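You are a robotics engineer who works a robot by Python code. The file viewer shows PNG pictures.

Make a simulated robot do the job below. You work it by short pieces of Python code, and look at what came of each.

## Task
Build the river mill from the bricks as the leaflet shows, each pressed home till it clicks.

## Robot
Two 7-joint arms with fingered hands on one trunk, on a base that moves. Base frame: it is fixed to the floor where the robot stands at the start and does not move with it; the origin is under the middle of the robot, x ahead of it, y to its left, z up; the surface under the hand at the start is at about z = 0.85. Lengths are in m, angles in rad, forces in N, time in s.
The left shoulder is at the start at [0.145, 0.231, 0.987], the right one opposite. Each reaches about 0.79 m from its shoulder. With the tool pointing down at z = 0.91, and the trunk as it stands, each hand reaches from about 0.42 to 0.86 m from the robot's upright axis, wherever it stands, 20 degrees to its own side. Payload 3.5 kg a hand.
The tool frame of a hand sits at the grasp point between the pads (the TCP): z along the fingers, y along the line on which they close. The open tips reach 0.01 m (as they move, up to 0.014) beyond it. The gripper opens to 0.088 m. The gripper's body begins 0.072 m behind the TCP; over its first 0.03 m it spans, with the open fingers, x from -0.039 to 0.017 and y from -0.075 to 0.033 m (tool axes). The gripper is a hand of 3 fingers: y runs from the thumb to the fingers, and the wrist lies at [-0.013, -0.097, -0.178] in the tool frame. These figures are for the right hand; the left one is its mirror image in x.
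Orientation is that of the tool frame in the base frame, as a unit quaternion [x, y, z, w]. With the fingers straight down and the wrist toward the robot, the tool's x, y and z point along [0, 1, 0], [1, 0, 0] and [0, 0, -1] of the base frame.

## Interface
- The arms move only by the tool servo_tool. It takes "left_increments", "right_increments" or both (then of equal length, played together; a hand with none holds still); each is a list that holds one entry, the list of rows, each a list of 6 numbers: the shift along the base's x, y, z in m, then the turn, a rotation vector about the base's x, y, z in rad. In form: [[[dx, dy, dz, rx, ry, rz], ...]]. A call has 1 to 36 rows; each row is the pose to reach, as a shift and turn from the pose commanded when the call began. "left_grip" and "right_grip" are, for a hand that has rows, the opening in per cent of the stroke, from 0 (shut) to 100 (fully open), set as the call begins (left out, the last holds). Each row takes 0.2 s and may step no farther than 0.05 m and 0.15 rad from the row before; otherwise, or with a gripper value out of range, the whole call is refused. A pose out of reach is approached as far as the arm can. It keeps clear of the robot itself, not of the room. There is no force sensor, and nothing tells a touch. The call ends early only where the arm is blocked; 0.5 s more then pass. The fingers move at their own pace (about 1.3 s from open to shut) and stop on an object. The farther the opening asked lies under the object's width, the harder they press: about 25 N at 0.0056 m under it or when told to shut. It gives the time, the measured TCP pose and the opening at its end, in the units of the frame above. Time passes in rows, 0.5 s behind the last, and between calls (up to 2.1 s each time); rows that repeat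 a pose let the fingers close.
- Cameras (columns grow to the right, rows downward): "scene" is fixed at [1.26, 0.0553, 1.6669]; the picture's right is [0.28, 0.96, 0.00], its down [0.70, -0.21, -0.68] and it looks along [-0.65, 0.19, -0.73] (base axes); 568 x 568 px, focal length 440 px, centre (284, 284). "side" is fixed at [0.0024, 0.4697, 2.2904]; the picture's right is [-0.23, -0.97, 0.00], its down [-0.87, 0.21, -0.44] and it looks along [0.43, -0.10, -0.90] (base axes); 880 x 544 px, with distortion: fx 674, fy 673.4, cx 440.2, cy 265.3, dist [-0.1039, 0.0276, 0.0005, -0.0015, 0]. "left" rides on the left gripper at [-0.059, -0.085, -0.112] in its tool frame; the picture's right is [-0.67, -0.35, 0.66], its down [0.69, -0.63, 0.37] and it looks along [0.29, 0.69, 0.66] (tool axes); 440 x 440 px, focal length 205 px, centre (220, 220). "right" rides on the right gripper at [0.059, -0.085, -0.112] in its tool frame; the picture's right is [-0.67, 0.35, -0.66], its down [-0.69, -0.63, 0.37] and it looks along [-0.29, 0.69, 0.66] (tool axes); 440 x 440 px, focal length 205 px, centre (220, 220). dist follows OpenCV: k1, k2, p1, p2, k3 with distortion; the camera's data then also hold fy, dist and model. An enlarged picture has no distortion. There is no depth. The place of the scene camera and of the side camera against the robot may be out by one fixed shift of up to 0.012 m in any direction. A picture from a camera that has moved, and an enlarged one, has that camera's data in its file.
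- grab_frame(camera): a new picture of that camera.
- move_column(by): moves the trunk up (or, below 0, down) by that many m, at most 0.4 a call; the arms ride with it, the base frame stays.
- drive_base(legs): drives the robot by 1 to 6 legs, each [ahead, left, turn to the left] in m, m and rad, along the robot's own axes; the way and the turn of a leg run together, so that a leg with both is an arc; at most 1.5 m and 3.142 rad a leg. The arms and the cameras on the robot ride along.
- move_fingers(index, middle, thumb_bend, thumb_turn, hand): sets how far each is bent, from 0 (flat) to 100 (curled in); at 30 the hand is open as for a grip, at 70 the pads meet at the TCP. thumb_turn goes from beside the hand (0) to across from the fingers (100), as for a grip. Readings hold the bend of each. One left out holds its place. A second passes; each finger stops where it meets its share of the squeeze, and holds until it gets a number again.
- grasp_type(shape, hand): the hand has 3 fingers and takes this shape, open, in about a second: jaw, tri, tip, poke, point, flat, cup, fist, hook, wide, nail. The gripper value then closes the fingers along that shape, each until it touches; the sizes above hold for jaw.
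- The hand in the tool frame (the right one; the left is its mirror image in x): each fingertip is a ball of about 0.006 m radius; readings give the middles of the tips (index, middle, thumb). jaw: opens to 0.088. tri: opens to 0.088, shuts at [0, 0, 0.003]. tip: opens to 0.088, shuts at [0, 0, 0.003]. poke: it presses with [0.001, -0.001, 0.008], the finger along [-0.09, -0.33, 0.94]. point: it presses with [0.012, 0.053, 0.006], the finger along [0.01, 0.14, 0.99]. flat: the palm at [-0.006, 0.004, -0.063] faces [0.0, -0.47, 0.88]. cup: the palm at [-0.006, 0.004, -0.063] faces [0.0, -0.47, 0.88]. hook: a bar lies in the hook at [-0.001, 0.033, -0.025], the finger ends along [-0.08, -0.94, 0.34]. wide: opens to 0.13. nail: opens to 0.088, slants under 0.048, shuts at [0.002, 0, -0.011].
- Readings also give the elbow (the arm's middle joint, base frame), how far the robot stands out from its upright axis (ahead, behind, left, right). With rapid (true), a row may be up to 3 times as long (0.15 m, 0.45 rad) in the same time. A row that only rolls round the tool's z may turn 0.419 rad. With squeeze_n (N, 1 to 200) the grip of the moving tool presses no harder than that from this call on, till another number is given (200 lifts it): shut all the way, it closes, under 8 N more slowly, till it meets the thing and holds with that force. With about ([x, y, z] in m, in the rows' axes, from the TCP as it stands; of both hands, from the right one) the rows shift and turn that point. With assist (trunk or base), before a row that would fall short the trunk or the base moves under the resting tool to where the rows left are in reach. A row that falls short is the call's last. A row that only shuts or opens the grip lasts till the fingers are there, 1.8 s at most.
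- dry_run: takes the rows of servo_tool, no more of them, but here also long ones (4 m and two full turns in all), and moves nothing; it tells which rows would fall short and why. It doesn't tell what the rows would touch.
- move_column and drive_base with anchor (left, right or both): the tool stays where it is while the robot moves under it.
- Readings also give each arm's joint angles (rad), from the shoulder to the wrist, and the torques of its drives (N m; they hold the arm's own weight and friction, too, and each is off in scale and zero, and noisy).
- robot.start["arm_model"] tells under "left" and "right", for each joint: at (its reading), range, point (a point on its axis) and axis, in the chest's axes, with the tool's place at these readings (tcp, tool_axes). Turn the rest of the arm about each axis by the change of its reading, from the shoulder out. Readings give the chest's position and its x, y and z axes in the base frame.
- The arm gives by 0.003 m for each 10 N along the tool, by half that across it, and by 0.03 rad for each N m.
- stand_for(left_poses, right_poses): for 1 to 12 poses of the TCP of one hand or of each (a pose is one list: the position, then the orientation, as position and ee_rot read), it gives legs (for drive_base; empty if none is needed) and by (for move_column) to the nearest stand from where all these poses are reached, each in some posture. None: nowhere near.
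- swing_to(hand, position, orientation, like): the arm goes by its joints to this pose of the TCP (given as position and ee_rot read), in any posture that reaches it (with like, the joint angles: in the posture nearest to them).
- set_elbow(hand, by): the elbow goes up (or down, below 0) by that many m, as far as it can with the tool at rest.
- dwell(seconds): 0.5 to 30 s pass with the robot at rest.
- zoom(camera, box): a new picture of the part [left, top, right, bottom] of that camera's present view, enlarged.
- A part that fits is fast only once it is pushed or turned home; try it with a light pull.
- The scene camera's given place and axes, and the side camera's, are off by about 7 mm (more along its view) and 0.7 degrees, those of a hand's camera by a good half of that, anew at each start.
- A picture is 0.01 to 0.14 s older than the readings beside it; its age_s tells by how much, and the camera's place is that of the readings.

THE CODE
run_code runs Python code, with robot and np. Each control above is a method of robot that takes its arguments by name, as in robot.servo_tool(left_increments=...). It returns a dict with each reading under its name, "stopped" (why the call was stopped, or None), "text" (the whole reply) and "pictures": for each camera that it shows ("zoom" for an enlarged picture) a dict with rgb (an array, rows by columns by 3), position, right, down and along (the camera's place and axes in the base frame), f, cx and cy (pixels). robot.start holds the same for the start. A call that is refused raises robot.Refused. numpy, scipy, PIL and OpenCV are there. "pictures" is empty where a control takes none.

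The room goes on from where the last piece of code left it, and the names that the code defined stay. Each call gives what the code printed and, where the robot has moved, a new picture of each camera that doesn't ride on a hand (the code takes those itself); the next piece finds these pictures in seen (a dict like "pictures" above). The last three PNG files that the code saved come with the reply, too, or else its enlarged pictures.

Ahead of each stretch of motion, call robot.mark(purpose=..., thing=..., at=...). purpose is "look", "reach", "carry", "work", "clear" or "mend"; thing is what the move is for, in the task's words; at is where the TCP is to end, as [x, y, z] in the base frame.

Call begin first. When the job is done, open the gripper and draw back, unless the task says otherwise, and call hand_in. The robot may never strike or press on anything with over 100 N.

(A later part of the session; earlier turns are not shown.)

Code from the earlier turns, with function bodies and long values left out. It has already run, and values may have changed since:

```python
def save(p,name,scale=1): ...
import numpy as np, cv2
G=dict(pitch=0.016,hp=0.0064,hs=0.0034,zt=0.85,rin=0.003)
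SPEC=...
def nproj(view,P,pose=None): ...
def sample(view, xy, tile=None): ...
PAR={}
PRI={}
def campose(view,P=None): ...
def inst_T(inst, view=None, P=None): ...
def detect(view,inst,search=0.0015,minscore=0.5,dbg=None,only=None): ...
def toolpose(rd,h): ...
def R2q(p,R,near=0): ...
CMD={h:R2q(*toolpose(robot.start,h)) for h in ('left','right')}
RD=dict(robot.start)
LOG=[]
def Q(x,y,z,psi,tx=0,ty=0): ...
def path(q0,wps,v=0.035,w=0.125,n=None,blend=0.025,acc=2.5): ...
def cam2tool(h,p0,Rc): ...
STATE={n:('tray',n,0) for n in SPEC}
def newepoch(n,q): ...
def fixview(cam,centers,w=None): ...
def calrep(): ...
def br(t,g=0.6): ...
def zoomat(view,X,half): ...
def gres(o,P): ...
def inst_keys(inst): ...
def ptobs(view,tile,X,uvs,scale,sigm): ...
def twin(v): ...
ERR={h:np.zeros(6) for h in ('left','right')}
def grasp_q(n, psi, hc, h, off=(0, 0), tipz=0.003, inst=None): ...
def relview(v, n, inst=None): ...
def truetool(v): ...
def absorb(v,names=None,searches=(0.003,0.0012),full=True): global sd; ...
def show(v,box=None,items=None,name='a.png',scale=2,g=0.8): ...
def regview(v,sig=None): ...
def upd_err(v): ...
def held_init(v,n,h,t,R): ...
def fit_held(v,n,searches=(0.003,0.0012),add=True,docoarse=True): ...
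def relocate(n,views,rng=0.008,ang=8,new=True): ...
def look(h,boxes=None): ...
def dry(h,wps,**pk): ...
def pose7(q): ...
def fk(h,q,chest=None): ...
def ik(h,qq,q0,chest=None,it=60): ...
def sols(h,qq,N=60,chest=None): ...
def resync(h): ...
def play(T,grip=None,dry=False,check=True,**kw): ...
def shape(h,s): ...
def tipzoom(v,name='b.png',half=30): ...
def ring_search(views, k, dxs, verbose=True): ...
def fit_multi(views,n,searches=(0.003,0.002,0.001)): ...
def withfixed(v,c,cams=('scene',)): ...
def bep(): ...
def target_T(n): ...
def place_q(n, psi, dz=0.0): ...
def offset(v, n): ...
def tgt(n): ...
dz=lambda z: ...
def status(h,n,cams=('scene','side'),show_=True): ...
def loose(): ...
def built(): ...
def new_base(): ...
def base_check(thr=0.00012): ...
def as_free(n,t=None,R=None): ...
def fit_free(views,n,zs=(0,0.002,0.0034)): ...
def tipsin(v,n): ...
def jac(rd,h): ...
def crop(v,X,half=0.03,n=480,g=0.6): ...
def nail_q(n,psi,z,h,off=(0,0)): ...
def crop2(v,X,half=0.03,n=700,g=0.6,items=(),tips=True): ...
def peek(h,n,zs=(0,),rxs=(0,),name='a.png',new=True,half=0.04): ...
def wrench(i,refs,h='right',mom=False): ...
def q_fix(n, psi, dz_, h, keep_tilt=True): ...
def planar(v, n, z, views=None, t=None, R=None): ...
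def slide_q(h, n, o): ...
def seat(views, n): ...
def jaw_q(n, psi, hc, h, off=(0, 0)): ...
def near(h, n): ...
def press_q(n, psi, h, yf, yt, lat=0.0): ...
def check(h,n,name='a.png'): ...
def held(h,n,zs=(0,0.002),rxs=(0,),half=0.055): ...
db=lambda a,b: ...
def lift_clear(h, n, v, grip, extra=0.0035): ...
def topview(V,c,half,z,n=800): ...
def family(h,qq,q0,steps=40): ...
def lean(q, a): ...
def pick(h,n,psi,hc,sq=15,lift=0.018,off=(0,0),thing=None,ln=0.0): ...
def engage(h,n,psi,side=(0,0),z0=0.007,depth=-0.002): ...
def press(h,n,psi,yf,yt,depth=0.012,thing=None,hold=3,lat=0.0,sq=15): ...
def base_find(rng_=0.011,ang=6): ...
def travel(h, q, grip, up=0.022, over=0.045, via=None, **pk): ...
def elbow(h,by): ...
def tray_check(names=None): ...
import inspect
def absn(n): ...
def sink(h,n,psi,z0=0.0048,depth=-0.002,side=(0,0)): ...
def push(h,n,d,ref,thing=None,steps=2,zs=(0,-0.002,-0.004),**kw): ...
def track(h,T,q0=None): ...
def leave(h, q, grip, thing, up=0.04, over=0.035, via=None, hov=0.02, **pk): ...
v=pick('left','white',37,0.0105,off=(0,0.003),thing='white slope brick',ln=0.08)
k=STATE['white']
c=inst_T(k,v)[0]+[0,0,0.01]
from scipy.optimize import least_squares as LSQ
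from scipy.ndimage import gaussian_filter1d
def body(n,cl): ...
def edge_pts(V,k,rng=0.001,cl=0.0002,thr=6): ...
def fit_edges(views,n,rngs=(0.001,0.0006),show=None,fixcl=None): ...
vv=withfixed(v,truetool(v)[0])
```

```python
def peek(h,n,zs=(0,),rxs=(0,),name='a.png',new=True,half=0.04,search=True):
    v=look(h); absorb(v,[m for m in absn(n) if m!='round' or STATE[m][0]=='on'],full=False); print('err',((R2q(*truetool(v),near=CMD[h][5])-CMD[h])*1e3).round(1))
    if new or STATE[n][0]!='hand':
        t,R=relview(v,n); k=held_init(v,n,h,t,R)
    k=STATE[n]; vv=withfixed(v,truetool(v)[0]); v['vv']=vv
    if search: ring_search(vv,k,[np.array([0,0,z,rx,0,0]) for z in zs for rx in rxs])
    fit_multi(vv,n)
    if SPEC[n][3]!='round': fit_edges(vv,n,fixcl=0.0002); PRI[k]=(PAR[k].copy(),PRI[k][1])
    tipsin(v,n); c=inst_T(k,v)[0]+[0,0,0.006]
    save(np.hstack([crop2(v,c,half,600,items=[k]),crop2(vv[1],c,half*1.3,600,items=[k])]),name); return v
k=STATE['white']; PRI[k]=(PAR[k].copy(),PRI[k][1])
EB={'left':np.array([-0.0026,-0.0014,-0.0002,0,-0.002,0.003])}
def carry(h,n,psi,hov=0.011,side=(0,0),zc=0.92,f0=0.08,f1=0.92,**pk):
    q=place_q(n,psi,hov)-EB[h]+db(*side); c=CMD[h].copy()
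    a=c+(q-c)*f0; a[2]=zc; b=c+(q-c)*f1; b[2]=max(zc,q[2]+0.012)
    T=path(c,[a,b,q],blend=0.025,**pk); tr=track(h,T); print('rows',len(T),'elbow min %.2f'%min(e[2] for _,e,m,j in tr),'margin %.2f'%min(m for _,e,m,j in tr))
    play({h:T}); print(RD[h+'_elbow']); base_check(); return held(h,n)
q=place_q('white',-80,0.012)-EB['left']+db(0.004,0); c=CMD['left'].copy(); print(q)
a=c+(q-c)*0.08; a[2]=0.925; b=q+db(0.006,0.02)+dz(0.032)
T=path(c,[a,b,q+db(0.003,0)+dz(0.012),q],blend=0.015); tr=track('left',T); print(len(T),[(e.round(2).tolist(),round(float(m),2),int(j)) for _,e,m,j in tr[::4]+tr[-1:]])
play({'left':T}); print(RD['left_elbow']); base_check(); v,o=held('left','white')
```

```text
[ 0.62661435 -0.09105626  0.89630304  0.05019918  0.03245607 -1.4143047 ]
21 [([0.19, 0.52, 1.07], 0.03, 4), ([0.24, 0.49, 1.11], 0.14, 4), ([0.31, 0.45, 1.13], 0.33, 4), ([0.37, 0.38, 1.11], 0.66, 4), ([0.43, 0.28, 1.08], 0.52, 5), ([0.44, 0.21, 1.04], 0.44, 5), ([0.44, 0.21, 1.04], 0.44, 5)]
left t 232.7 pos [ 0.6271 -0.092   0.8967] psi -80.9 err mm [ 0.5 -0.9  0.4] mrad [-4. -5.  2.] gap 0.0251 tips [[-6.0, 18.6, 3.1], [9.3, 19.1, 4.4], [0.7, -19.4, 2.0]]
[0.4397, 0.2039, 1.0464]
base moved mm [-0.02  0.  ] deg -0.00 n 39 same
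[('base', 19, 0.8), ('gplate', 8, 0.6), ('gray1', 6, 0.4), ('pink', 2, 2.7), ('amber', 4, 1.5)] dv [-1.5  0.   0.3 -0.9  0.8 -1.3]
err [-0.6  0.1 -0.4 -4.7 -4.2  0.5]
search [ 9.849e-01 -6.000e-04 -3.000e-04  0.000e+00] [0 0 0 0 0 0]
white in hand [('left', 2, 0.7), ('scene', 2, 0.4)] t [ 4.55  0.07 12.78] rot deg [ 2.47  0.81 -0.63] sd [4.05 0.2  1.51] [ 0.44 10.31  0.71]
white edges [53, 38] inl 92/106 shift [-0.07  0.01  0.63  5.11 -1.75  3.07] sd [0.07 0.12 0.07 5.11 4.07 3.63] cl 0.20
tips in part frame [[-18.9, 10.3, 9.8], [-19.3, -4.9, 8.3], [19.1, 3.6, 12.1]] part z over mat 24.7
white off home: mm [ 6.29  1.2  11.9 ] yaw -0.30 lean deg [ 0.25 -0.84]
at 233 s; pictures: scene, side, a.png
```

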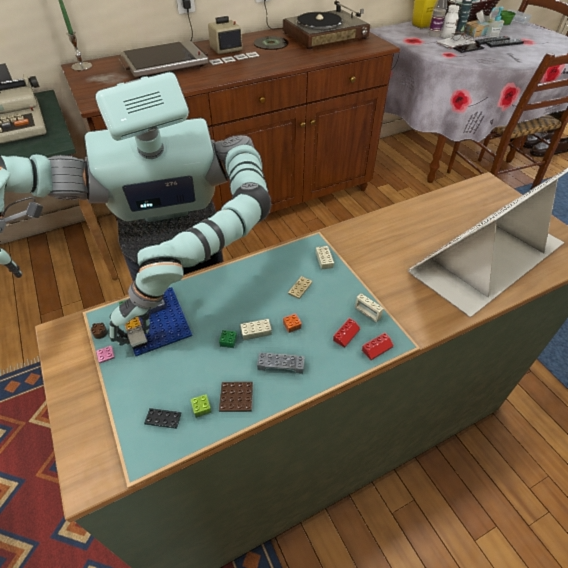

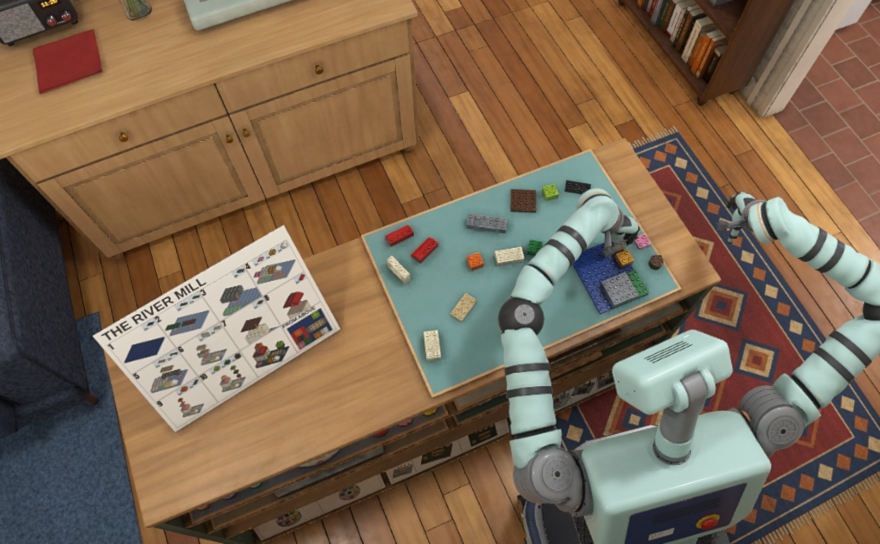

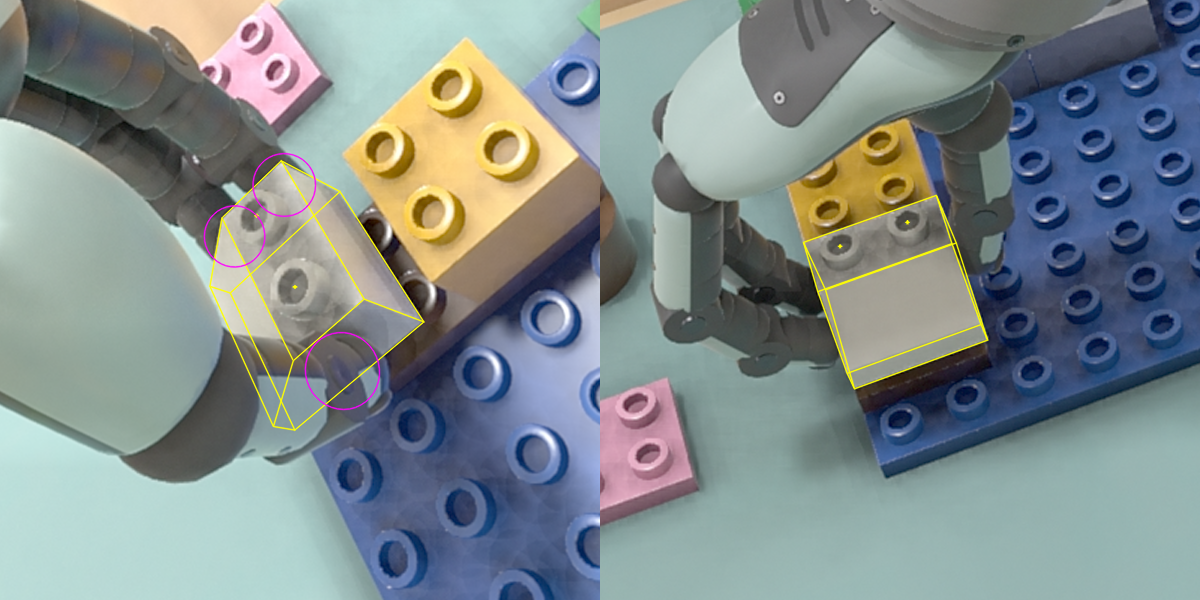

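```python
def settle(h,n,psi,z=0.0053,side=(0,0),rows=2):
    q=place_q(n,psi,z)-ERR[h]+db(*side); c=CMD[h].copy()
    play({h:np.array([c+(q-c)*(i+1)/rows for i in range(rows)])}); return held(h,n,zs=(0,))
v,o=settle('left','white',-80,side=(0.0007,0))
```

```text
left t 233.4 pos [ 0.6199 -0.0932  0.8893] psi -80.6 err mm [-1.3 -0.2 -0.4] mrad [-2. -5.  3.] gap 0.0251 tips [[-6.0, 18.6, 3.1], [9.3, 19.1, 4.4], [0.7, -19.4, 2.0]]
[('base', 20, 0.7), ('gplate', 8, 0.7), ('gray1', 6, 0.7), ('gray2', 1, 0.8), ('pink', 2, 2.8), ('amber', 4, 1.2)] dv [-1.4  0.3 -0.7 -2.4  0.9  0.1]
err [-0.8  0.5 -0.6 -2.4 -4.3  4.3]
search [ 1.0309e+00 -3.0000e-04  0.0000e+00  0.0000e+00] [0 0 0 0 0 0]
white in hand [('left', 2, 0.5), ('scene', 2, 0.7)] t [ 4.47 -0.06 12.79] rot deg [ 2.78  0.58 -0.69] sd [4.06 0.2  1.5 ] [ 0.43 10.31  0.69]
white edges [49, 38] inl 86/102 shift [-0.02  0.2   0.62 -3.06  1.95  3.97] sd [0.11 0.11 0.07 4.97 5.59 3.45] cl 0.20
tips in part frame [[-18.8, 10.3, 9.8], [-19.3, -5.0, 8.2], [19.1, 3.5, 12.2]] part z over mat 17.9
white off home: mm [0.6  0.38 5.03] yaw 0.23 lean deg [-0.02  0.03]
at 233 s; pictures: scene, side, a.png
```

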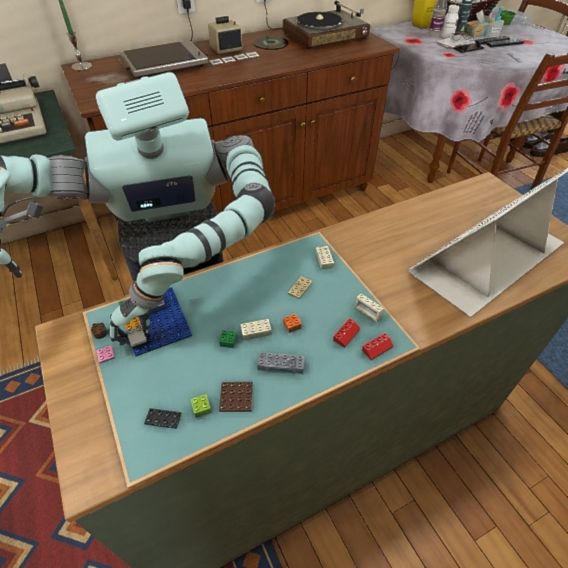

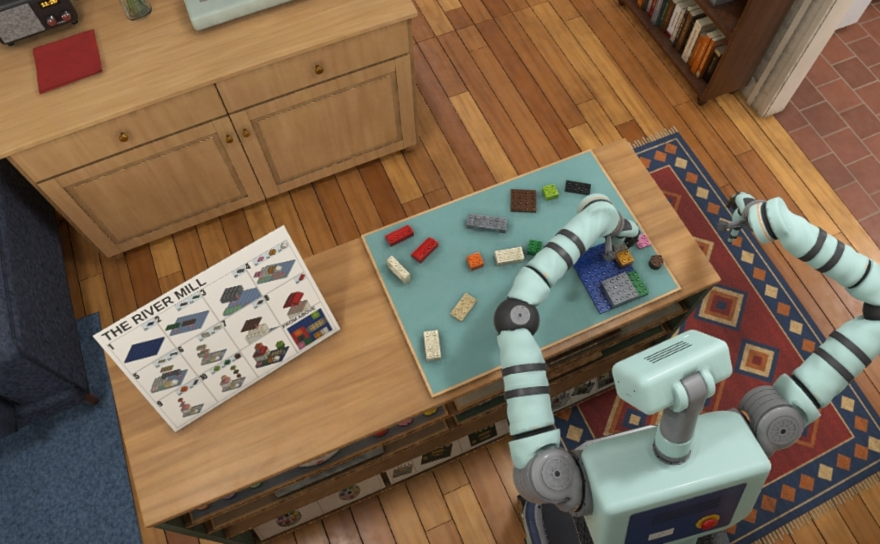

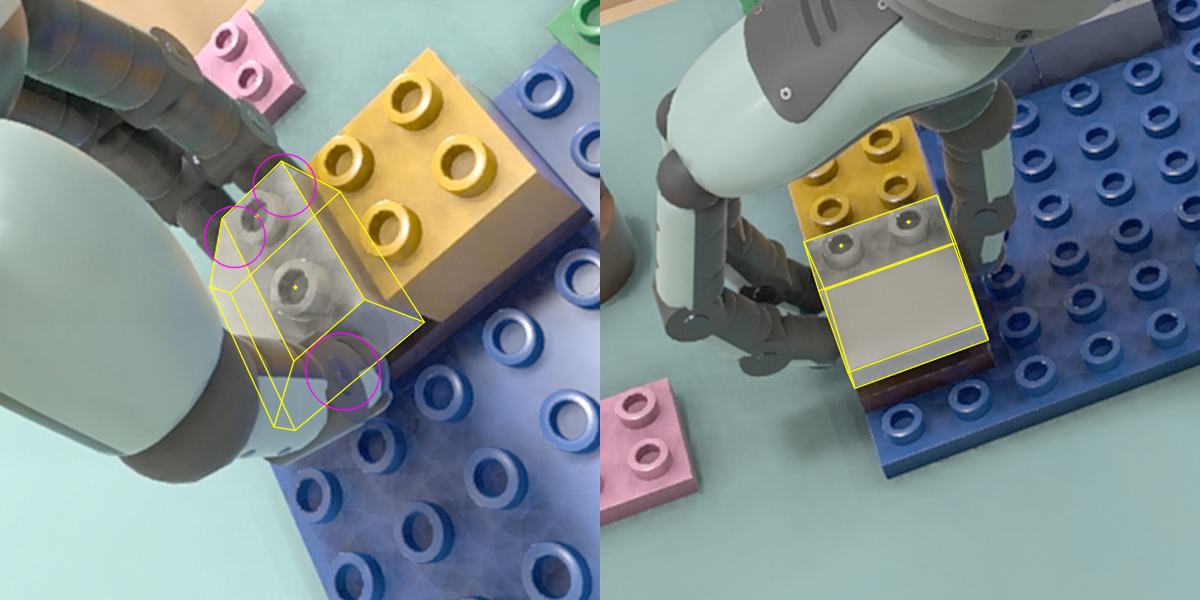

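```python
_body=body
def body(n,cl,ZB=-0.0007):
    E,pl=_body(n,cl); return E+[0,0,ZB],[(nn,o+nn[2]*ZB) for nn,o in pl]
src=inspect.getsource(edge_pts).replace("abs(A[2]-G['hp'])<1e-6 or abs(B[2]-G['hp'])<1e-6","abs(A[2]-G['hp'])<1e-3 or abs(B[2]-G['hp'])<1e-3"); exec(src)
fit_edges(v['vv'],'white',fixcl=0.0002); offset(v,'white')
REF=len(LOG)-1
v,o=sink('left','white',-80)
```

```text
white edges [48, 38] inl 92/101 shift [-0.05 -0.05 -0.62 -3.08 -4.28 -0.86] sd [0.1  0.09 0.06 4.16 5.03 3.14] cl 0.20
white off home: mm [0.56 0.41 5.66] yaw 0.29 lean deg [0.22 0.2 ]
left t 234.5 pos [ 0.6204 -0.0944  0.8846] psi -80.8 err mm [-0.3 -0.9  2.6] mrad [-0. -3.  4.] gap 0.0251 tips [[-6.0, 18.7, 2.7], [10.5, 17.6, 3.0], [0.5, -21.1, 2.1]]
force [  2.9  -1.1 -10. ]
base moved mm [ 0.05 -0.12] deg -0.06 n 40 NEW
[('base', 19, 0.7), ('gplate', 8, 0.6), ('gray1', 6, 0.6), ('gray2', 1, 0.6), ('pink', 2, 3.0), ('amber', 4, 1.1)] dv [-1.6  0.3  0.6 -0.8  2.4  0.3]
err [-1.3 -0.4  3.2 -1.3 -4.6  2.7]
search [0.8693 0.     0.     0.    ] [0 0 0 0 0 0]
white in hand [('left', 2, 0.3), ('scene', 2, 0.2)] t [ 4.46 -0.6  11.95] rot deg [ 2.79  0.39 -0.59] sd [4.06 0.19 1.49] [ 0.43 10.31  0.68]
white edges [43, 35] inl 89/93 shift [ 0.39  0.12 -0.14 -4.21 17.35  2.18] sd [0.12 0.09 0.06 3.75 5.79 3.15] cl 0.20
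tips in part frame [[-19.5, 10.6, 8.7], [-18.4, -5.9, 7.9], [20.2, 4.0, 10.6]] part z over mat 15.6
white off home: mm [-0.13 -0.06  2.81] yaw -0.14 lean deg [-0.96 -0.19]
at 234 s; pictures: scene, side, a.png
```

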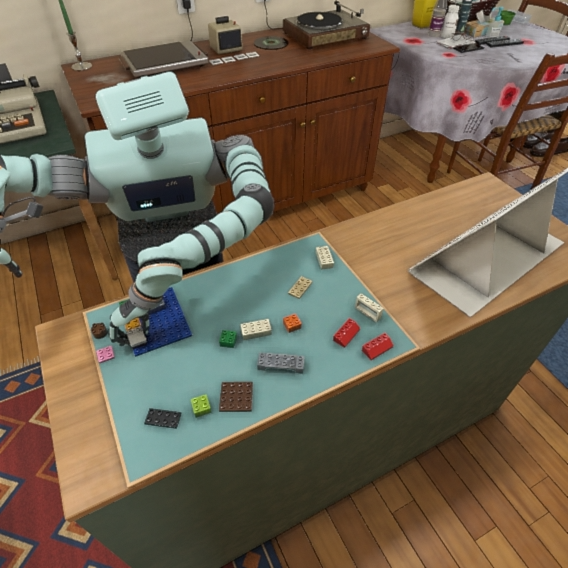

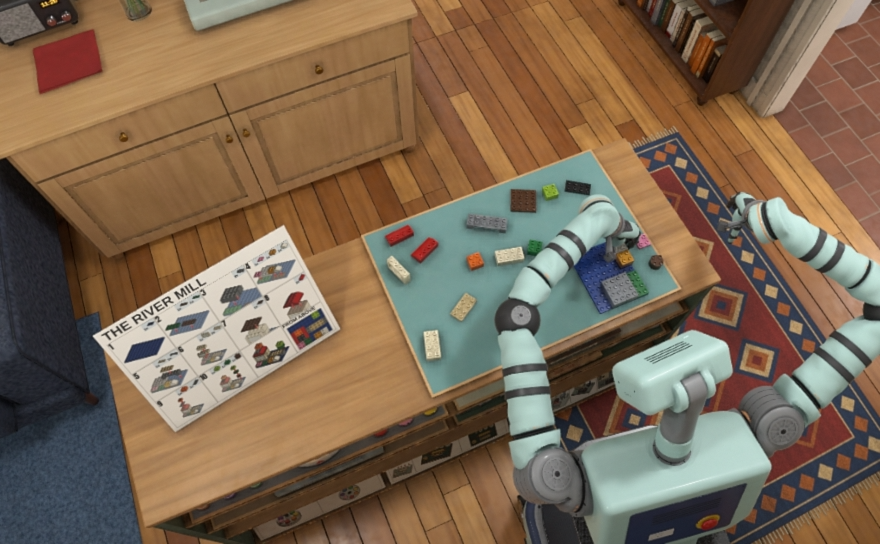

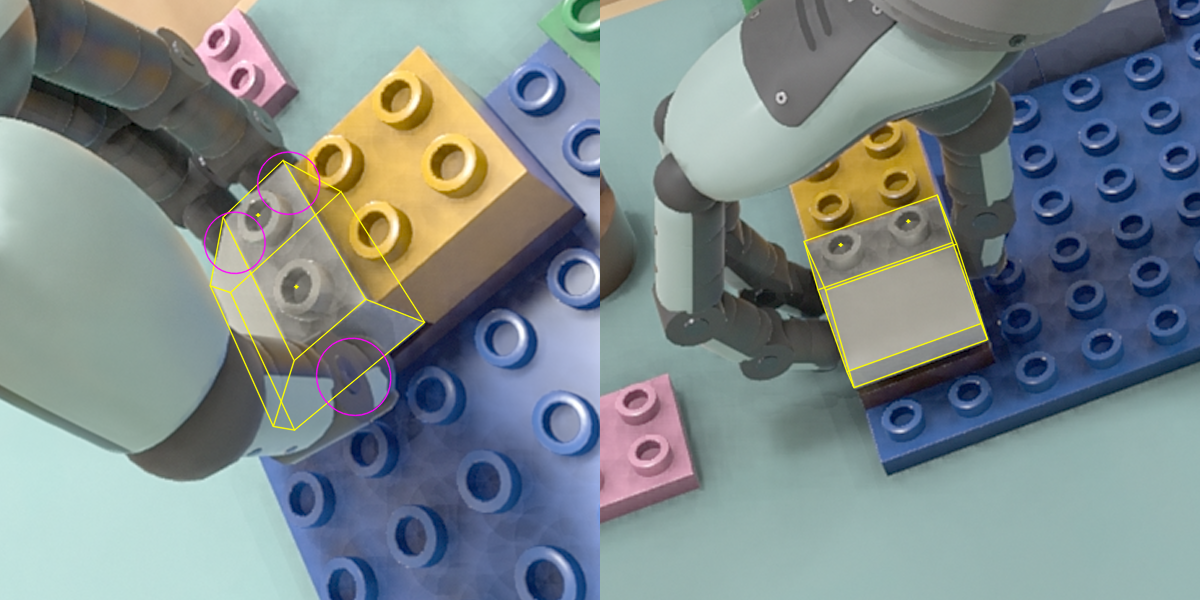

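```python
v,o=push('left','white',0.0065,REF,'white slope brick')
```

```text
left t 235.1 pos [ 0.6205 -0.0949  0.8817] psi -80.8 err mm [-0.2 -1.4  6.2] mrad [-2. -3.  4.] gap 0.0251 tips [[-6.0, 18.7, 2.7], [10.5, 17.6, 3.0], [0.5, -21.1, 2.1]]
force [  2.2  -1.1 -18. ]
base moved mm [-0.02 -0.01] deg 0.01 n 38 same
[('base', 17, 0.8), ('gplate', 8, 0.5), ('gray1', 6, 0.5), ('gray2', 1, 0.5), ('pink', 2, 2.7), ('amber', 4, 1.0)] dv [-2.3  0.2 -0.8 -0.4  1.5  0.6]
err [-1.4 -0.3  5.9 -3.6 -5.3  2.1]
search [ 7.186e-01  6.000e-04 -9.000e-04  3.490e-02] [ 0.     0.    -0.002  0.     0.     0.   ]
white in hand [('left', 2, 0.3), ('scene', 2, 0.3)] t [ 5.35 -0.49 10.74] rot deg [ 2.37  0.9  -0.76] sd [4.05 0.2  1.52] [ 0.43 10.31  0.72]
white edges [42, 35] inl 82/92 shift [-0.13 -0.02  0.04  0.99 -5.52  0.75] sd [0.12 0.1  0.06 3.92 5.78 3.49] cl 0.20
tips in part frame [[-19.5, 11.2, 7.5], [-18.4, -5.3, 7.0], [20.2, 4.5, 9.6]] part z over mat 12.9
white off home: mm [ 0.09 -0.01  0.09] yaw 0.13 lean deg [-0.19  0.07]
at 235 s; pictures: scene, side, a.png
```

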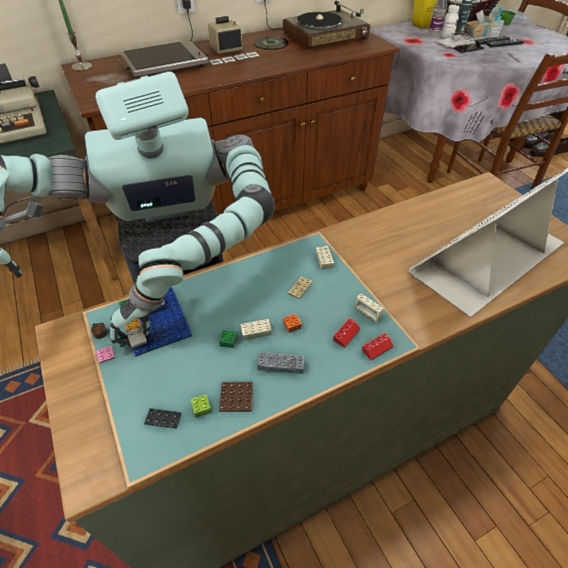

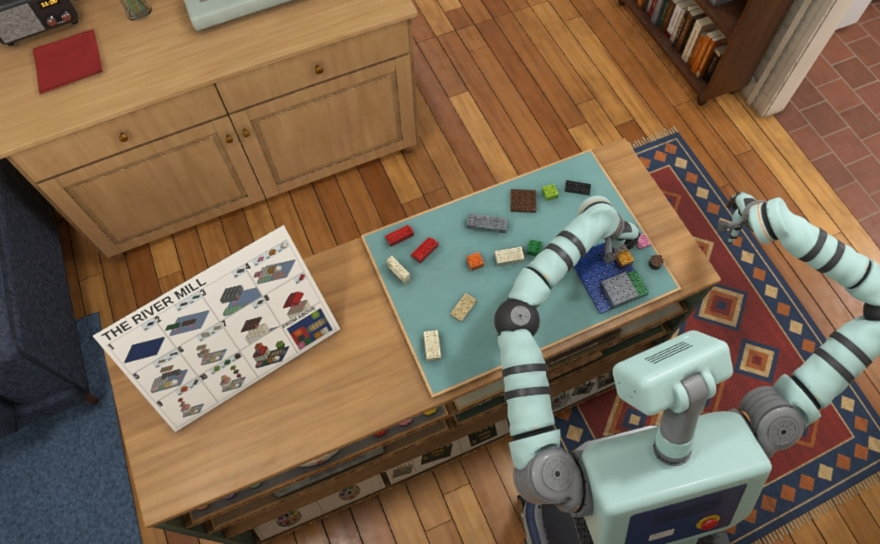

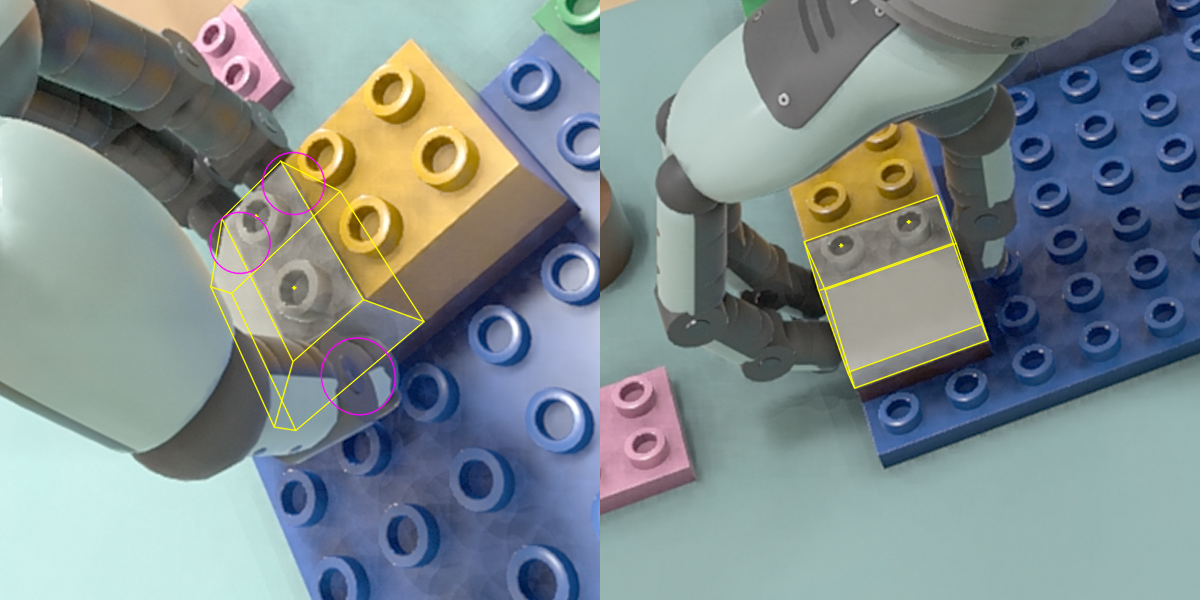

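```python
STATE['white']=('on','white',bep())
import linecache
ks=[k for k in linecache.cache if not k.startswith('/')]; print(len(ks),ks[:5],ks[-3:])
for i,(rd,cm) in enumerate(LOG[:140]):
    h='right' if i==0 or np.abs(cm['right']-LOG[i-1][1]['right']).max()>0 or rd['right_finger_gap']!=LOG[i-1][0]['right_finger_gap'] else 'left'
    print(i,rd['t'],h[0],(cm[h][:2]).round(3),'z %.1f'%((cm[h][2]-G['zt'])*1e3),'psi %.0f'%np.degrees(cm[h][5]),'gap %.1f'%(rd[h+'_finger_gap']*1e3),(np.array(rd[h+'_fingertips'])[:,1:]*1e3).round(0).astype(int).tolist())
```

```text
-0.118] z 25.1 psi 23 gap 61.4 [[37, 3], [37, 4], [-38, 2]]
21 34.2 r [ 0.731 -0.118] z 10.6 psi 23 gap 70.1 [[42, 3], [-2, -40], [-43, 2]]
22 36.3 r [ 0.731 -0.118] z 10.6 psi 23 gap 27.4 [[18, 4], [-3, -42], [-20, 4]]
23 38.8 r [ 0.723 -0.112] z 10.6 psi -27 gap 28.4 [[20, 4], [-3, -40], [-22, 2]]
24 41.0 r [ 0.724 -0.127] z 25.1 psi 13 gap 47.0 [[30, 4], [-3, -40], [-30, 2]]
25 44.1 r [ 0.724 -0.127] z 25.1 psi 13 gap 41.4 [[28, -11], [-2, -40], [-28, -11]]
26 45.7 r [ 0.725 -0.128] z -3.4 psi 11 gap 41.3 [[28, -11], [-2, -40], [-28, -11]]
27 46.9 r [ 0.725 -0.128] z -4.4 psi 11 gap 26.6 [[13, -10], [-2, -40], [-28, -11]]
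28 48.2 r [ 0.725 -0.128] z 19.6 psi 11 gap 1.9 [[3, -9], [-3, -40], [-12, -12]]
29 50.3 r [ 0.714 -0.129] z -3.8 psi 18 gap 41.4 [[26, -10], [-3, -40], [-27, -12]]
30 51.5 r [ 0.714 -0.129] z -5.8 psi 18 gap 21.2 [[15, -11], [-3, -40], [-20, -11]]
31 52.8 r [ 0.714 -0.129] z 16.2 psi 18 gap 0.1 [[2, -12], [-3, -40], [-5, -12]]
32 57.4 r [ 0.532 -0.121] z 16.7 psi -84 gap 0.1 [[-2, -12], [-3, -40], [1, -15]]
33 58.5 r [ 0.533 -0.118] z 8.8 psi -88 gap 0.1 [[-2, -12], [-3, -40], [1, -15]]
34 59.7 r [ 0.533 -0.119] z 2.6 psi -87 gap 0.1 [[-5, -14], [-4, -44], [5, -17]]
35 60.8 r [ 0.533 -0.119] z 6.6 psi -87 gap 44.9 [[28, -10], [-2, -40], [-29, -11]]
36 61.9 r [ 0.535 -0.115] z 19.7 psi -79 gap 44.3 [[28, -10], [-2, -40], [-29, -11]]
37 65.4 r [ 0.535 -0.115] z 2.2 psi -79 gap 8.1 [[6, -14], [-3, -43], [-6, -15]]
38 68.0 r [0.694 0.012] z 56.8 psi -43 gap 5.3 [[8, -10], [-3, -40], [-9, -12]]
39 80.0 r [0.694 0.014] z 14.9 psi -43 gap 75.7 [[43, 3], [43, 4], [-43, 3]]
40 81.5 r [0.694 0.014] z 14.9 psi -43 gap 55.9 [[30, 3], [30, 4], [-39, 2]]
41 83.2 r [0.694 0.014] z 44.9 psi -43 gap 44.5 [[8, 3], [31, 3], [-39, 2]]
42 87.3 r [0.689 0.017] z 11.2 psi -40 gap 71.1 [[42, 4], [41, 3], [-43, 2]]
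43 88.5 r [0.689 0.017] z 11.2 psi -40 gap 57.1 [[34, 4], [34, 4], [-36, 2]]
44 89.5 r [0.689 0.017] z 18.2 psi -40 gap 56.1 [[33, 3], [33, 4], [-36, 3]]
45 90.5 r [0.689 0.017] z 11.2 psi -40 gap 51.0 [[32, 3], [32, 4], [-33, 2]]
46 91.4 r [0.689 0.017] z 20.2 psi -40 gap 50.4 [[32, 5], [32, 4], [-32, 4]]
47 95.5 l [0.649 0.318] z 14.1 psi -21 gap 41.9 [[26, -10], [-3, -39], [-27, -12]]
48 97.2 l [0.651 0.32 ] z -8.4 psi -21 gap 39.0 [[24, -11], [-2, -41], [-25, -12]]
49 98.7 r [0.689 0.017] z 20.2 psi -40 gap 50.2 [[30, 3], [31, 4], [-34, 2]]
50 100.6 l [0.651 0.32 ] z 8.1 psi -21 gap 0.0 [[-3, -14], [-3, -46], [5, -17]]
51 107.2 r [0.689 0.017] z 20.2 psi -40 gap 50.1 [[32, 3], [31, 3], [-33, 2]]
52 108.5 l [0.665 0.31 ] z -6.6 psi -28 gap 18.1 [[5, -17], [-3, -43], [-8, -17]]
53 110.7 r [0.688 0.016] z 13.7 psi -40 gap 70.1 [[40, 4], [40, 3], [-41, 3]]
54 111.6 r [0.688 0.016] z 13.7 psi -40 gap 57.7 [[34, 2], [33, 4], [-36, 4]]
55 112.4 r [0.688 0.016] z 13.7 psi -40 gap 62.0 [[37, 3], [37, 3], [-38, 2]]
56 113.1 r [0.688 0.016] z 21.7 psi -40 gap 62.1 [[37, 3], [37, 3], [-38, 2]]
57 113.8 r [0.688 0.016] z 13.7 psi -40 gap 62.1 [[37, 3], [37, 3], [-38, 2]]
58 114.7 r [0.688 0.016] z 13.7 psi -40 gap 55.1 [[34, 2], [35, 2], [-33, 4]]
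59 115.6 r [0.688 0.016] z 21.7 psi -40 gap 53.9 [[34, 3], [34, 2], [-34, 1]]
60 119.2 r [ 0.56 -0.3 ] z 172.3 psi -25 gap 75.1 [[43, 3], [43, 4], [-45, 2]]
61 120.2 l [0.663 0.31 ] z -7.9 psi -29 gap 24.8 [[17, -11], [-2, -40], [-20, -12]]
62 121.5 l [0.663 0.31 ] z 14.1 psi -29 gap 0.0 [[3, -10], [-3, -40], [-6, -12]]
63 126.5 l [ 0.619 -0.113] z 17.3 psi -69 gap 0.0 [[2, -10], [-2, -49], [-5, -12]]
64 127.5 l [ 0.622 -0.114] z 9.2 psi -69 gap 0.0 [[2, -10], [-2, -49], [-5, -12]]
65 128.5 l [ 0.621 -0.114] z 4.0 psi -68 gap 0.0 [[2, -10], [-3, -45], [-2, -13]]
66 132.0 l [ 0.616 -0.079] z 20.4 psi 9 gap 20.0 [[16, -10], [-3, -39], [-17, -11]]
67 132.6 l [ 0.614 -0.078] z 12.7 psi 9 gap 20.0 [[16, -10], [-3, -39], [-17, -11]]
68 133.3 l [ 0.614 -0.078] z 12.7 psi 9 gap 18.9 [[15, -10], [-3, -41], [-16, -11]]
69 134.6 l [ 0.615 -0.096] z 12.7 psi 12 gap 14.9 [[13, -11], [-4, -41], [-15, -11]]
70 146.7 l [ 0.612 -0.096] z 12.7 psi 13 gap 15.2 [[13, -11], [-3, -40], [-15, -11]]
71 153.5 l [ 0.611 -0.097] z 5.7 psi 13 gap 16.2 [[13, -11], [-4, -40], [-14, -12]]
72 154.3 l [ 0.611 -0.097] z -1.8 psi 13 gap 16.4 [[13, -11], [-4, -40], [-12, -12]]
73 155.3 l [ 0.611 -0.097] z 19.2 psi 13 gap 15.0 [[13, -11], [-3, -40], [-14, -11]]
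74 157.7 l [ 0.601 -0.098] z 15.4 psi -35 gap 9.7 [[11, -10], [-3, -40], [-11, -12]]
75 159.0 l [ 0.601 -0.098] z 2.4 psi -35 gap 11.7 [[10, -12], [-3, -41], [-11, -13]]
76 160.2 l [ 0.606 -0.09 ] z 52.4 psi -35 gap 9.8 [[12, -11], [-4, -39], [-11, -12]]
77 162.9 l [0.689 0.016] z 27.8 psi -40 gap 75.5 [[43, 4], [43, 3], [-43, 2]]
78 165.6 l [ 0.624 -0.097] z 27.5 psi 10 gap 18.6 [[15, 3], [15, 3], [-16, 4]]
79 166.5 l [ 0.623 -0.097] z 14.2 psi 11 gap 20.7 [[15, 3], [15, 2], [-18, 2]]
80 169.3 l [0.688 0.016] z 11.3 psi -41 gap 74.8 [[43, 3], [43, 3], [-44, 3]]
81 170.4 l [0.688 0.016] z 11.3 psi -41 gap 53.4 [[31, 3], [33, 3], [-37, 2]]
82 171.3 l [0.688 0.016] z 29.3 psi -41 gap 52.1 [[31, 3], [30, 3], [-35, 2]]
83 173.8 l [ 0.533 -0.08 ] z 31.6 psi 10 gap 52.1 [[31, 3], [30, 3], [-35, 2]]
84 175.1 l [ 0.534 -0.08 ] z 16.4 psi 10 gap 50.8 [[31, 3], [31, 3], [-34, 2]]
85 176.5 l [ 0.534 -0.08 ] z 45.3 psi 10 gap 69.3 [[42, 3], [41, 3], [-42, 2]]
86 178.2 l [ 0.532 -0.08 ] z 26.2 psi 10 gap 28.8 [[16, 2], [18, 1], [-16, 1]]
87 179.1 l [ 0.53  -0.072] z 51.1 psi 10 gap 32.6 [[23, 4], [22, 3], [-24, 3]]
88 182.7 l [0.449 0.274] z 30.5 psi 20 gap 76.3 [[42, 4], [43, 3], [-44, 4]]
89 183.7 l [0.447 0.273] z 13.5 psi 20 gap 76.3 [[42, 4], [43, 3], [-44, 4]]
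90 185.1 l [0.447 0.273] z 13.5 psi 20 gap 55.6 [[31, 4], [30, 4], [-38, 3]]
91 186.1 l [0.447 0.273] z 31.5 psi 20 gap 51.9 [[28, 3], [29, 3], [-35, 2]]
92 189.1 l [ 0.53  -0.042] z 30.0 psi 9 gap 51.7 [[28, 3], [29, 3], [-35, 2]]
93 190.3 l [ 0.531 -0.047] z 18.3 psi 8 gap 51.4 [[28, 3], [28, 4], [-36, 3]]
94 191.6 l [ 0.531 -0.047] z 45.0 psi 8 gap 69.4 [[41, 2], [40, 3], [-42, 3]]
95 193.4 l [ 0.526 -0.05 ] z 26.7 psi 10 gap 36.7 [[22, 3], [24, 3], [-24, 2]]
96 194.3 l [ 0.524 -0.05 ] z 26.7 psi 10 gap 36.3 [[24, 3], [25, 3], [-24, 2]]
97 195.7 l [ 0.526 -0.05 ] z 46.7 psi 10 gap 34.5 [[23, 3], [24, 3], [-24, 3]]
98 197.3 l [ 0.536 -0.045] z 34.2 psi 10 gap 41.3 [[28, 3], [27, 3], [-26, 2]]
99 198.5 l [ 0.536 -0.045] z 26.2 psi 10 gap 42.9 [[28, 3], [27, 3], [-26, 2]]
100 199.3 l [ 0.536 -0.045] z 43.1 psi 10 gap 47.9 [[28, 3], [27, 3], [-34, 4]]
101 201.0 l [ 0.535 -0.047] z 28.1 psi 10 gap 18.6 [[16, 3], [16, 3], [-14, 1]]
102 201.9 l [ 0.535 -0.037] z 51.9 psi 9 gap 18.6 [[16, 3], [16, 4], [-18, 3]]
103 204.2 l [0.566 0.424] z 30.5 psi -65 gap 40.2 [[27, 4], [27, 4], [-28, 3]]
104 209.3 l [0.566 0.424] z 33.0 psi -65 gap 40.2 [[27, 4], [27, 4], [-28, 3]]
105 210.1 l [0.564 0.424] z 16.7 psi -65 gap 40.2 [[27, 4], [27, 4], [-28, 3]]
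106 211.4 l [0.564 0.424] z 16.7 psi -65 gap 25.2 [[19, 3], [18, 3], [-20, 4]]
107 212.5 l [0.564 0.424] z 34.7 psi -65 gap 24.7 [[19, 3], [20, 4], [-20, 4]]
108 216.5 l [ 0.592 -0.098] z 39.3 psi -81 gap 24.7 [[19, 3], [20, 4], [-20, 4]]
109 217.4 l [ 0.592 -0.098] z 34.0 psi -81 gap 24.7 [[19, 3], [20, 4], [-20, 4]]
110 218.7 l [ 0.592 -0.098] z 26.8 psi -81 gap 24.9 [[18, 3], [20, 4], [-21, 3]]
111 219.4 l [ 0.592 -0.098] z 20.8 psi -81 gap 25.3 [[18, 3], [19, 3], [-21, 3]]
112 224.4 l [0.436 0.334] z 35.3 psi 37 gap 40.4 [[26, 3], [27, 3], [-28, 3]]
113 225.3 l [0.435 0.334] z 14.4 psi 37 gap 40.4 [[26, 3], [27, 3], [-28, 3]]
114 226.7 l [0.435 0.334] z 14.4 psi 37 gap 25.4 [[19, 3], [19, 4], [-19, 2]]
115 227.6 l [0.435 0.334] z 32.4 psi 37 gap 25.1 [[19, 3], [19, 4], [-19, 2]]
116 232.7 l [ 0.627 -0.091] z 38.6 psi -81 gap 25.1 [[19, 3], [19, 4], [-19, 2]]
117 233.4 l [ 0.621 -0.093] z 32.0 psi -81 gap 25.1 [[19, 3], [19, 4], [-19, 2]]
118 234.5 l [ 0.621 -0.094] z 24.3 psi -81 gap 25.1 [[19, 3], [18, 3], [-21, 2]]
119 235.1 l [ 0.621 -0.094] z 17.8 psi -81 gap 25.1 [[19, 3], [18, 3], [-21, 2]]
at 235 s; pictures: none, as the robot has not moved
```

```python
for i,(rd,cm) in enumerate(LOG[:24]):
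    h='right'
    print(i,rd['t'],h[0],(cm[h][:2]).round(3),'z %.1f'%((cm[h][2]-G['zt'])*1e3),'zm %.1f'%((toolpose(rd,h)[0][2]-G['zt'])*1e3),'tilt',cm[h][3:5].round(2),'psi %.0f'%np.degrees(cm[h][5]),'gap %.1f'%(rd[h+'_finger_gap']*1e3),(np.array(rd[h+'_fingertips'])[:,1:]*1e3).round(1).tolist())
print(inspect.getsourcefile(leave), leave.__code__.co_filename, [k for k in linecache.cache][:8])
print([k for k in RD])
```

```text
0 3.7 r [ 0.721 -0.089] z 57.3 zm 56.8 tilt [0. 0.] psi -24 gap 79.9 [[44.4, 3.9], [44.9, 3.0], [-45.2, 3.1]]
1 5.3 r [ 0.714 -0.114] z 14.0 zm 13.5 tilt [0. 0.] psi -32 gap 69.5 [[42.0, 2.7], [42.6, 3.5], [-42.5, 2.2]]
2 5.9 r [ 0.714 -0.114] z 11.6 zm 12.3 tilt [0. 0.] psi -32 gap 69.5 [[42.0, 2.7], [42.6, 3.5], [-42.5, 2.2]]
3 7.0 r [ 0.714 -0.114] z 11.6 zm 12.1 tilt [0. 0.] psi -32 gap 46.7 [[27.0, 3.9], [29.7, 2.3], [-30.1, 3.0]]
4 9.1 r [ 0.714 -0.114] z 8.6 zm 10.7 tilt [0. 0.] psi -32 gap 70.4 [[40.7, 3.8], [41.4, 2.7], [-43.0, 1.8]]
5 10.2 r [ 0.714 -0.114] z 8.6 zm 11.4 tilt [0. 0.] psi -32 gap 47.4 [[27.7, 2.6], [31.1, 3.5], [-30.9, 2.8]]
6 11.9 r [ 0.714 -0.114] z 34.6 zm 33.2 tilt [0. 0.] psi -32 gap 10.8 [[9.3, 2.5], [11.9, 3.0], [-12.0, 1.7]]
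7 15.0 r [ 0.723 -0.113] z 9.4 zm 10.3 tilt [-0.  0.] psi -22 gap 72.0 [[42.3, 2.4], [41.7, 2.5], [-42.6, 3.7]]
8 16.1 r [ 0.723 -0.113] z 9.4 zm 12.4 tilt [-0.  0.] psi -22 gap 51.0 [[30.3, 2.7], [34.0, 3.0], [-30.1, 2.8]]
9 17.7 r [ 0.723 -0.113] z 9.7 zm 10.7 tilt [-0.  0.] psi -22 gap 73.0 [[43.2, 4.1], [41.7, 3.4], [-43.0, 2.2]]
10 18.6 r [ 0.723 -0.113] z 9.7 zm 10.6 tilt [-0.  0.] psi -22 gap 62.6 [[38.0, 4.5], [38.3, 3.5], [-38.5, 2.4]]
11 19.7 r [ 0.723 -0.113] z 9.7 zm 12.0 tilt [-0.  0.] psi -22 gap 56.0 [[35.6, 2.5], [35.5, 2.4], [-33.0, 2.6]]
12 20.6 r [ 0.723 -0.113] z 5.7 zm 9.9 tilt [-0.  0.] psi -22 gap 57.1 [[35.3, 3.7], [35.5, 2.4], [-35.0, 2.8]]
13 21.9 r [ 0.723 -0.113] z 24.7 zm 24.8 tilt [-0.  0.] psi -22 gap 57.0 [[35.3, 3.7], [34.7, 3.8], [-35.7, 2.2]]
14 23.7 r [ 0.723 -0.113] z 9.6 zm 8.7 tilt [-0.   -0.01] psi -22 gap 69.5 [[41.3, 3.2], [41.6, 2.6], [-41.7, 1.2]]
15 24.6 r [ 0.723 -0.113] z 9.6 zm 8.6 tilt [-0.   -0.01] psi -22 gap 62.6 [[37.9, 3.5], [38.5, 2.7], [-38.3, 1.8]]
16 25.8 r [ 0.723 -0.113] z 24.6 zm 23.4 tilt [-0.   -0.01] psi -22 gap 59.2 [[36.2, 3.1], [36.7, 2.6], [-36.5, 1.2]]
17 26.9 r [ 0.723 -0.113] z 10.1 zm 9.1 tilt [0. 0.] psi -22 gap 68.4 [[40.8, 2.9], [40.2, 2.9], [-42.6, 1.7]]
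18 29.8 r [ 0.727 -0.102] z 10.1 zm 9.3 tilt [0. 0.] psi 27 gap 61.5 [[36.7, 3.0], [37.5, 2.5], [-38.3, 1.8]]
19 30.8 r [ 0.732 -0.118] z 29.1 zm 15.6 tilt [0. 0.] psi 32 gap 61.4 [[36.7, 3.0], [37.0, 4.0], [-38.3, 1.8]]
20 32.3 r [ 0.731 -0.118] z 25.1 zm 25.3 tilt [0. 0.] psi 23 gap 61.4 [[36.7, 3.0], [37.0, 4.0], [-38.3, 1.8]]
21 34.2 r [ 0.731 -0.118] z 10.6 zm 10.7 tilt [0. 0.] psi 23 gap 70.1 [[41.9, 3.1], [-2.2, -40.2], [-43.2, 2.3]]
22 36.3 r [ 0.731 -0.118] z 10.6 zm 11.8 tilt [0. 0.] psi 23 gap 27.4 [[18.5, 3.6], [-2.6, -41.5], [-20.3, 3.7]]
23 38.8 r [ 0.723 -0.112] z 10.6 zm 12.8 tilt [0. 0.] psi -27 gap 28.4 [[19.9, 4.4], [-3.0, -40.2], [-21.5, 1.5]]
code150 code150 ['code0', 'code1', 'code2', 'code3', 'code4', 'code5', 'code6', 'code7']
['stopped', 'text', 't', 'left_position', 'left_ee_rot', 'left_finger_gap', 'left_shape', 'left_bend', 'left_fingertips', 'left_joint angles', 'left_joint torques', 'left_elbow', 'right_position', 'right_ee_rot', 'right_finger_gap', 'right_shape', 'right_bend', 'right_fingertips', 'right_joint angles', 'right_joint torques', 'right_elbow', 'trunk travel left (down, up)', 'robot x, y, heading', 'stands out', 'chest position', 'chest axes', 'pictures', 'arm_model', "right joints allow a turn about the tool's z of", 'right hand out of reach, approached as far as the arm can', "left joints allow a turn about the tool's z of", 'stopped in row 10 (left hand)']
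at 235 s; pictures: none, as the robot has not moved
```

```python
c=inst_T(STATE['pink'])[0]; V=fixview('scene',[c,inst_T(STATE['round'])[0]])
for n in ('pink','round'):
    old=PAR[STATE[n]].copy(); relocate(n,[v,V],0.003,4); print(n,((PAR[STATE[n]]-old)*1e3).round(2))
save(topview(V,[0.60,-0.15],0.09,G['zt']+0.002),'a.png')
q=jaw_q('pink',9,0.006,'left'); c=CMD['left']; t=target_T('pink')[0]; q2=Q(t[0],t[1],t[2]+0.012,9.3)
T=path(c,[c+dz(0.04),q+dz(0.05),q,q+dz(0.03),q2+dz(0.02),q2],n=36); tr=track('left',T); print([(e.round(2).tolist(),round(float(m),2),int(j)) for _,e,m,j in tr[::4]+tr[-1:]])
print(dry('left',[c+dz(0.04),q+dz(0.05),q,q+dz(0.03),q2+dz(0.02),q2],n=36))
```

```text
pink coarse [ 1.0866e+00 -3.0000e-04  0.0000e+00  0.0000e+00] [('left', 2, np.float64(0.5)), ('scene', 4, np.float64(0.2))] [ 0.6354 -0.1631  0.1597]
pink [-0.32  0.06  0.29]
round coarse [ 1.5339e+00 -3.0000e-04  0.0000e+00  0.0000e+00] [('left', 4, np.float64(0.8)), ('scene', 4, np.float64(0.5))] [ 0.5718 -0.1735 -0.1585]
round [-0.31 -0.   -0.95]
[([0.44, 0.22, 1.04], 0.5, 5), ([0.44, 0.22, 1.06], 0.54, 5), ([0.43, 0.21, 1.09], 0.7, 1), ([0.42, 0.18, 1.11], 0.59, 1), ([0.4, 0.15, 1.13], 0.49, 1), ([0.38, 0.1, 1.12], 0.44, 1), ([0.38, 0.07, 1.1], 0.45, 2), ([0.37, 0.09, 1.14], 0.38, 1), ([0.34, 0.12, 1.2], 0.18, 1), ([0.34, 0.12, 1.2], 0.17, 1)]
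row 23, 24, 25, 26, 27, 28 (row 23: the arm would meet the robot's body; short by 0.004 m and 0.105 rad; another posture of the arm reaches the last pose; with assist the robot looks for a place from which the rows are in reach)
at 235 s; pictures: scene, side, a.png
```

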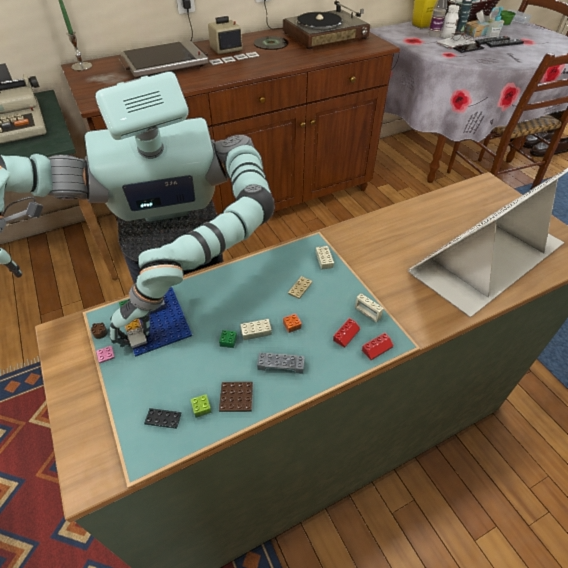

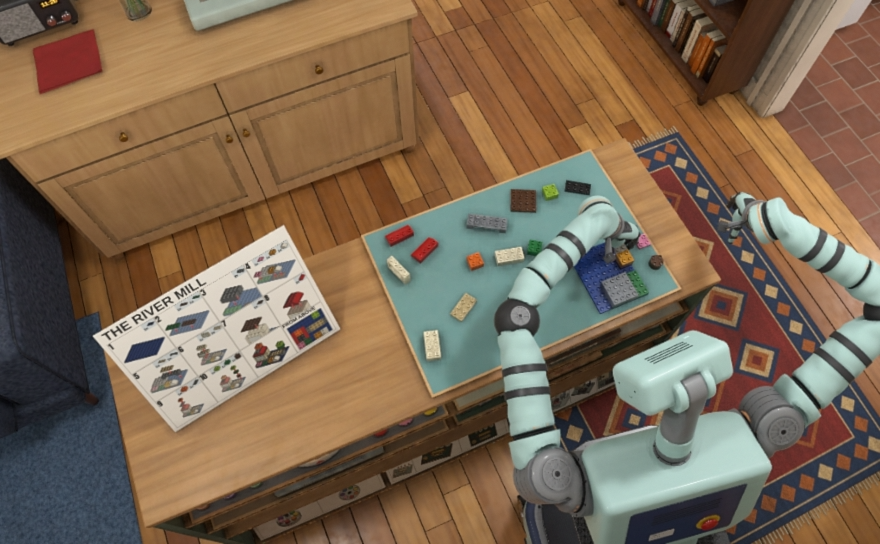

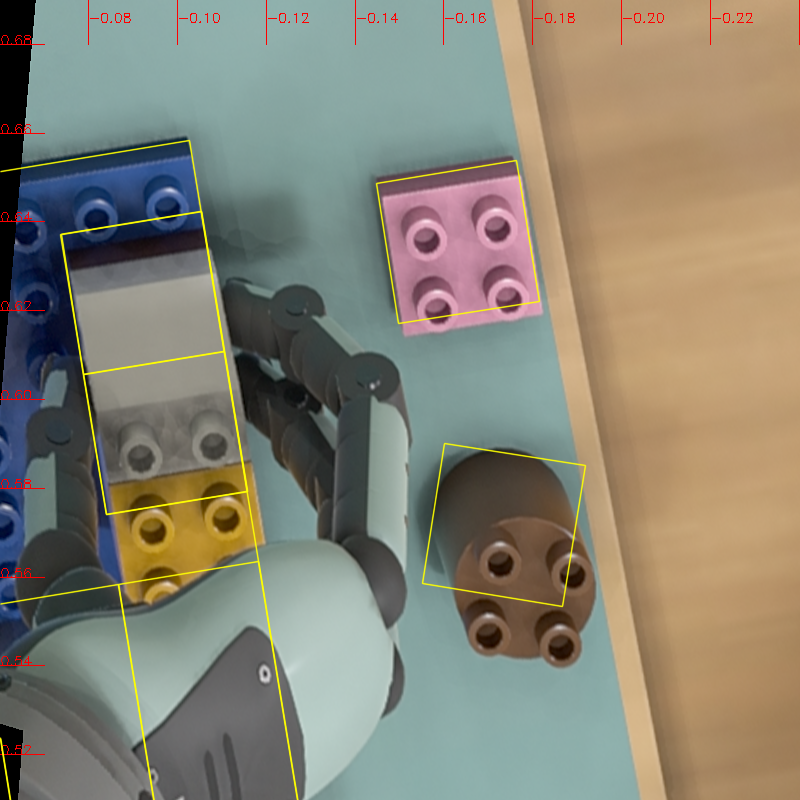

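```python
def planeview(V,O,U,W,ur,wr,n=10000,grid=0.01):
    us=np.arange(ur[0],ur[1],1/n*np.sign(ur[1]-ur[0])); ws=np.arange(wr[0],wr[1],1/n*np.sign(wr[1]-wr[0])); X=O+us[None,:,None]*U+ws[:,None,None]*W; xy=nproj(V,X); acc=np.zeros(xy.shape[:2]+(3,)); wt=np.zeros(xy.shape[:2])
    for t in V['tiles']:
        u=(t['cx']+t['f']*xy[...,0]-0.5).astype(np.float32); w_=(t['cy']+t['f']*xy[...,1]-0.5).astype(np.float32); h,w=t['rgb'].shape[:2]
        ww=np.clip(np.minimum(np.minimum(u,w-1-u),np.minimum(w_,h-1-w_)),0,20); acc+=cv2.remap(t['rgb'].astype(np.float32),u,w_,cv2.INTER_CUBIC)*ww[...,None]; wt+=ww
    im=(255*(np.clip(acc/np.maximum(wt,1e-6)[...,None],0,255)/255)**0.55).astype(np.uint8).copy()
    for g in np.arange(np.ceil(min(ur)/grid)*grid,max(ur),grid):
        i=int(abs(g-ur[0])*n); cv2.putText(im,'%d'%round(g*1e3),(i,12),0,0.4,(255,0,0),1)
        for g2 in np.arange(np.ceil(min(wr)/grid)*grid,max(wr),grid):
            j=int(abs(g2-wr[0])*n); cv2.circle(im,(i,j),2,(255,0,0),-1); cv2.putText(im,'%d'%round(g2*1e3),(0,j),0,0.4,(255,0,0),1)
    return im
tp,tR=truetool(v); V=fixview('scene',[tp+[0,0,0.02],tp+[0,0,0.05]])
save(planeview(V,tp+tR[:,0]*0.016,tR[:,1],tR[:,2],(0.065,-0.05),(-0.075,0.025)),'a.png')
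t,R=inst_T(STATE['arch']); V2=fixview('scene',[t+[0,0,0.01]]); print(R.round(2))
save(planeview(V2,t+R[:,1]*0.016,R[:,0],R[:,2],(0.055,-0.055),(0.03,-0.01)),'b.png'); print(v['tips'])
```

```text
[[-0.37  0.93  0.  ]
 [-0.93 -0.37  0.  ]
 [ 0.    0.    1.  ]]
[[-0.006   0.0187  0.0027]
 [ 0.0105  0.0176  0.003 ]
 [ 0.0005 -0.0211  0.0021]]
at 235 s; pictures: a.png, b.png
```

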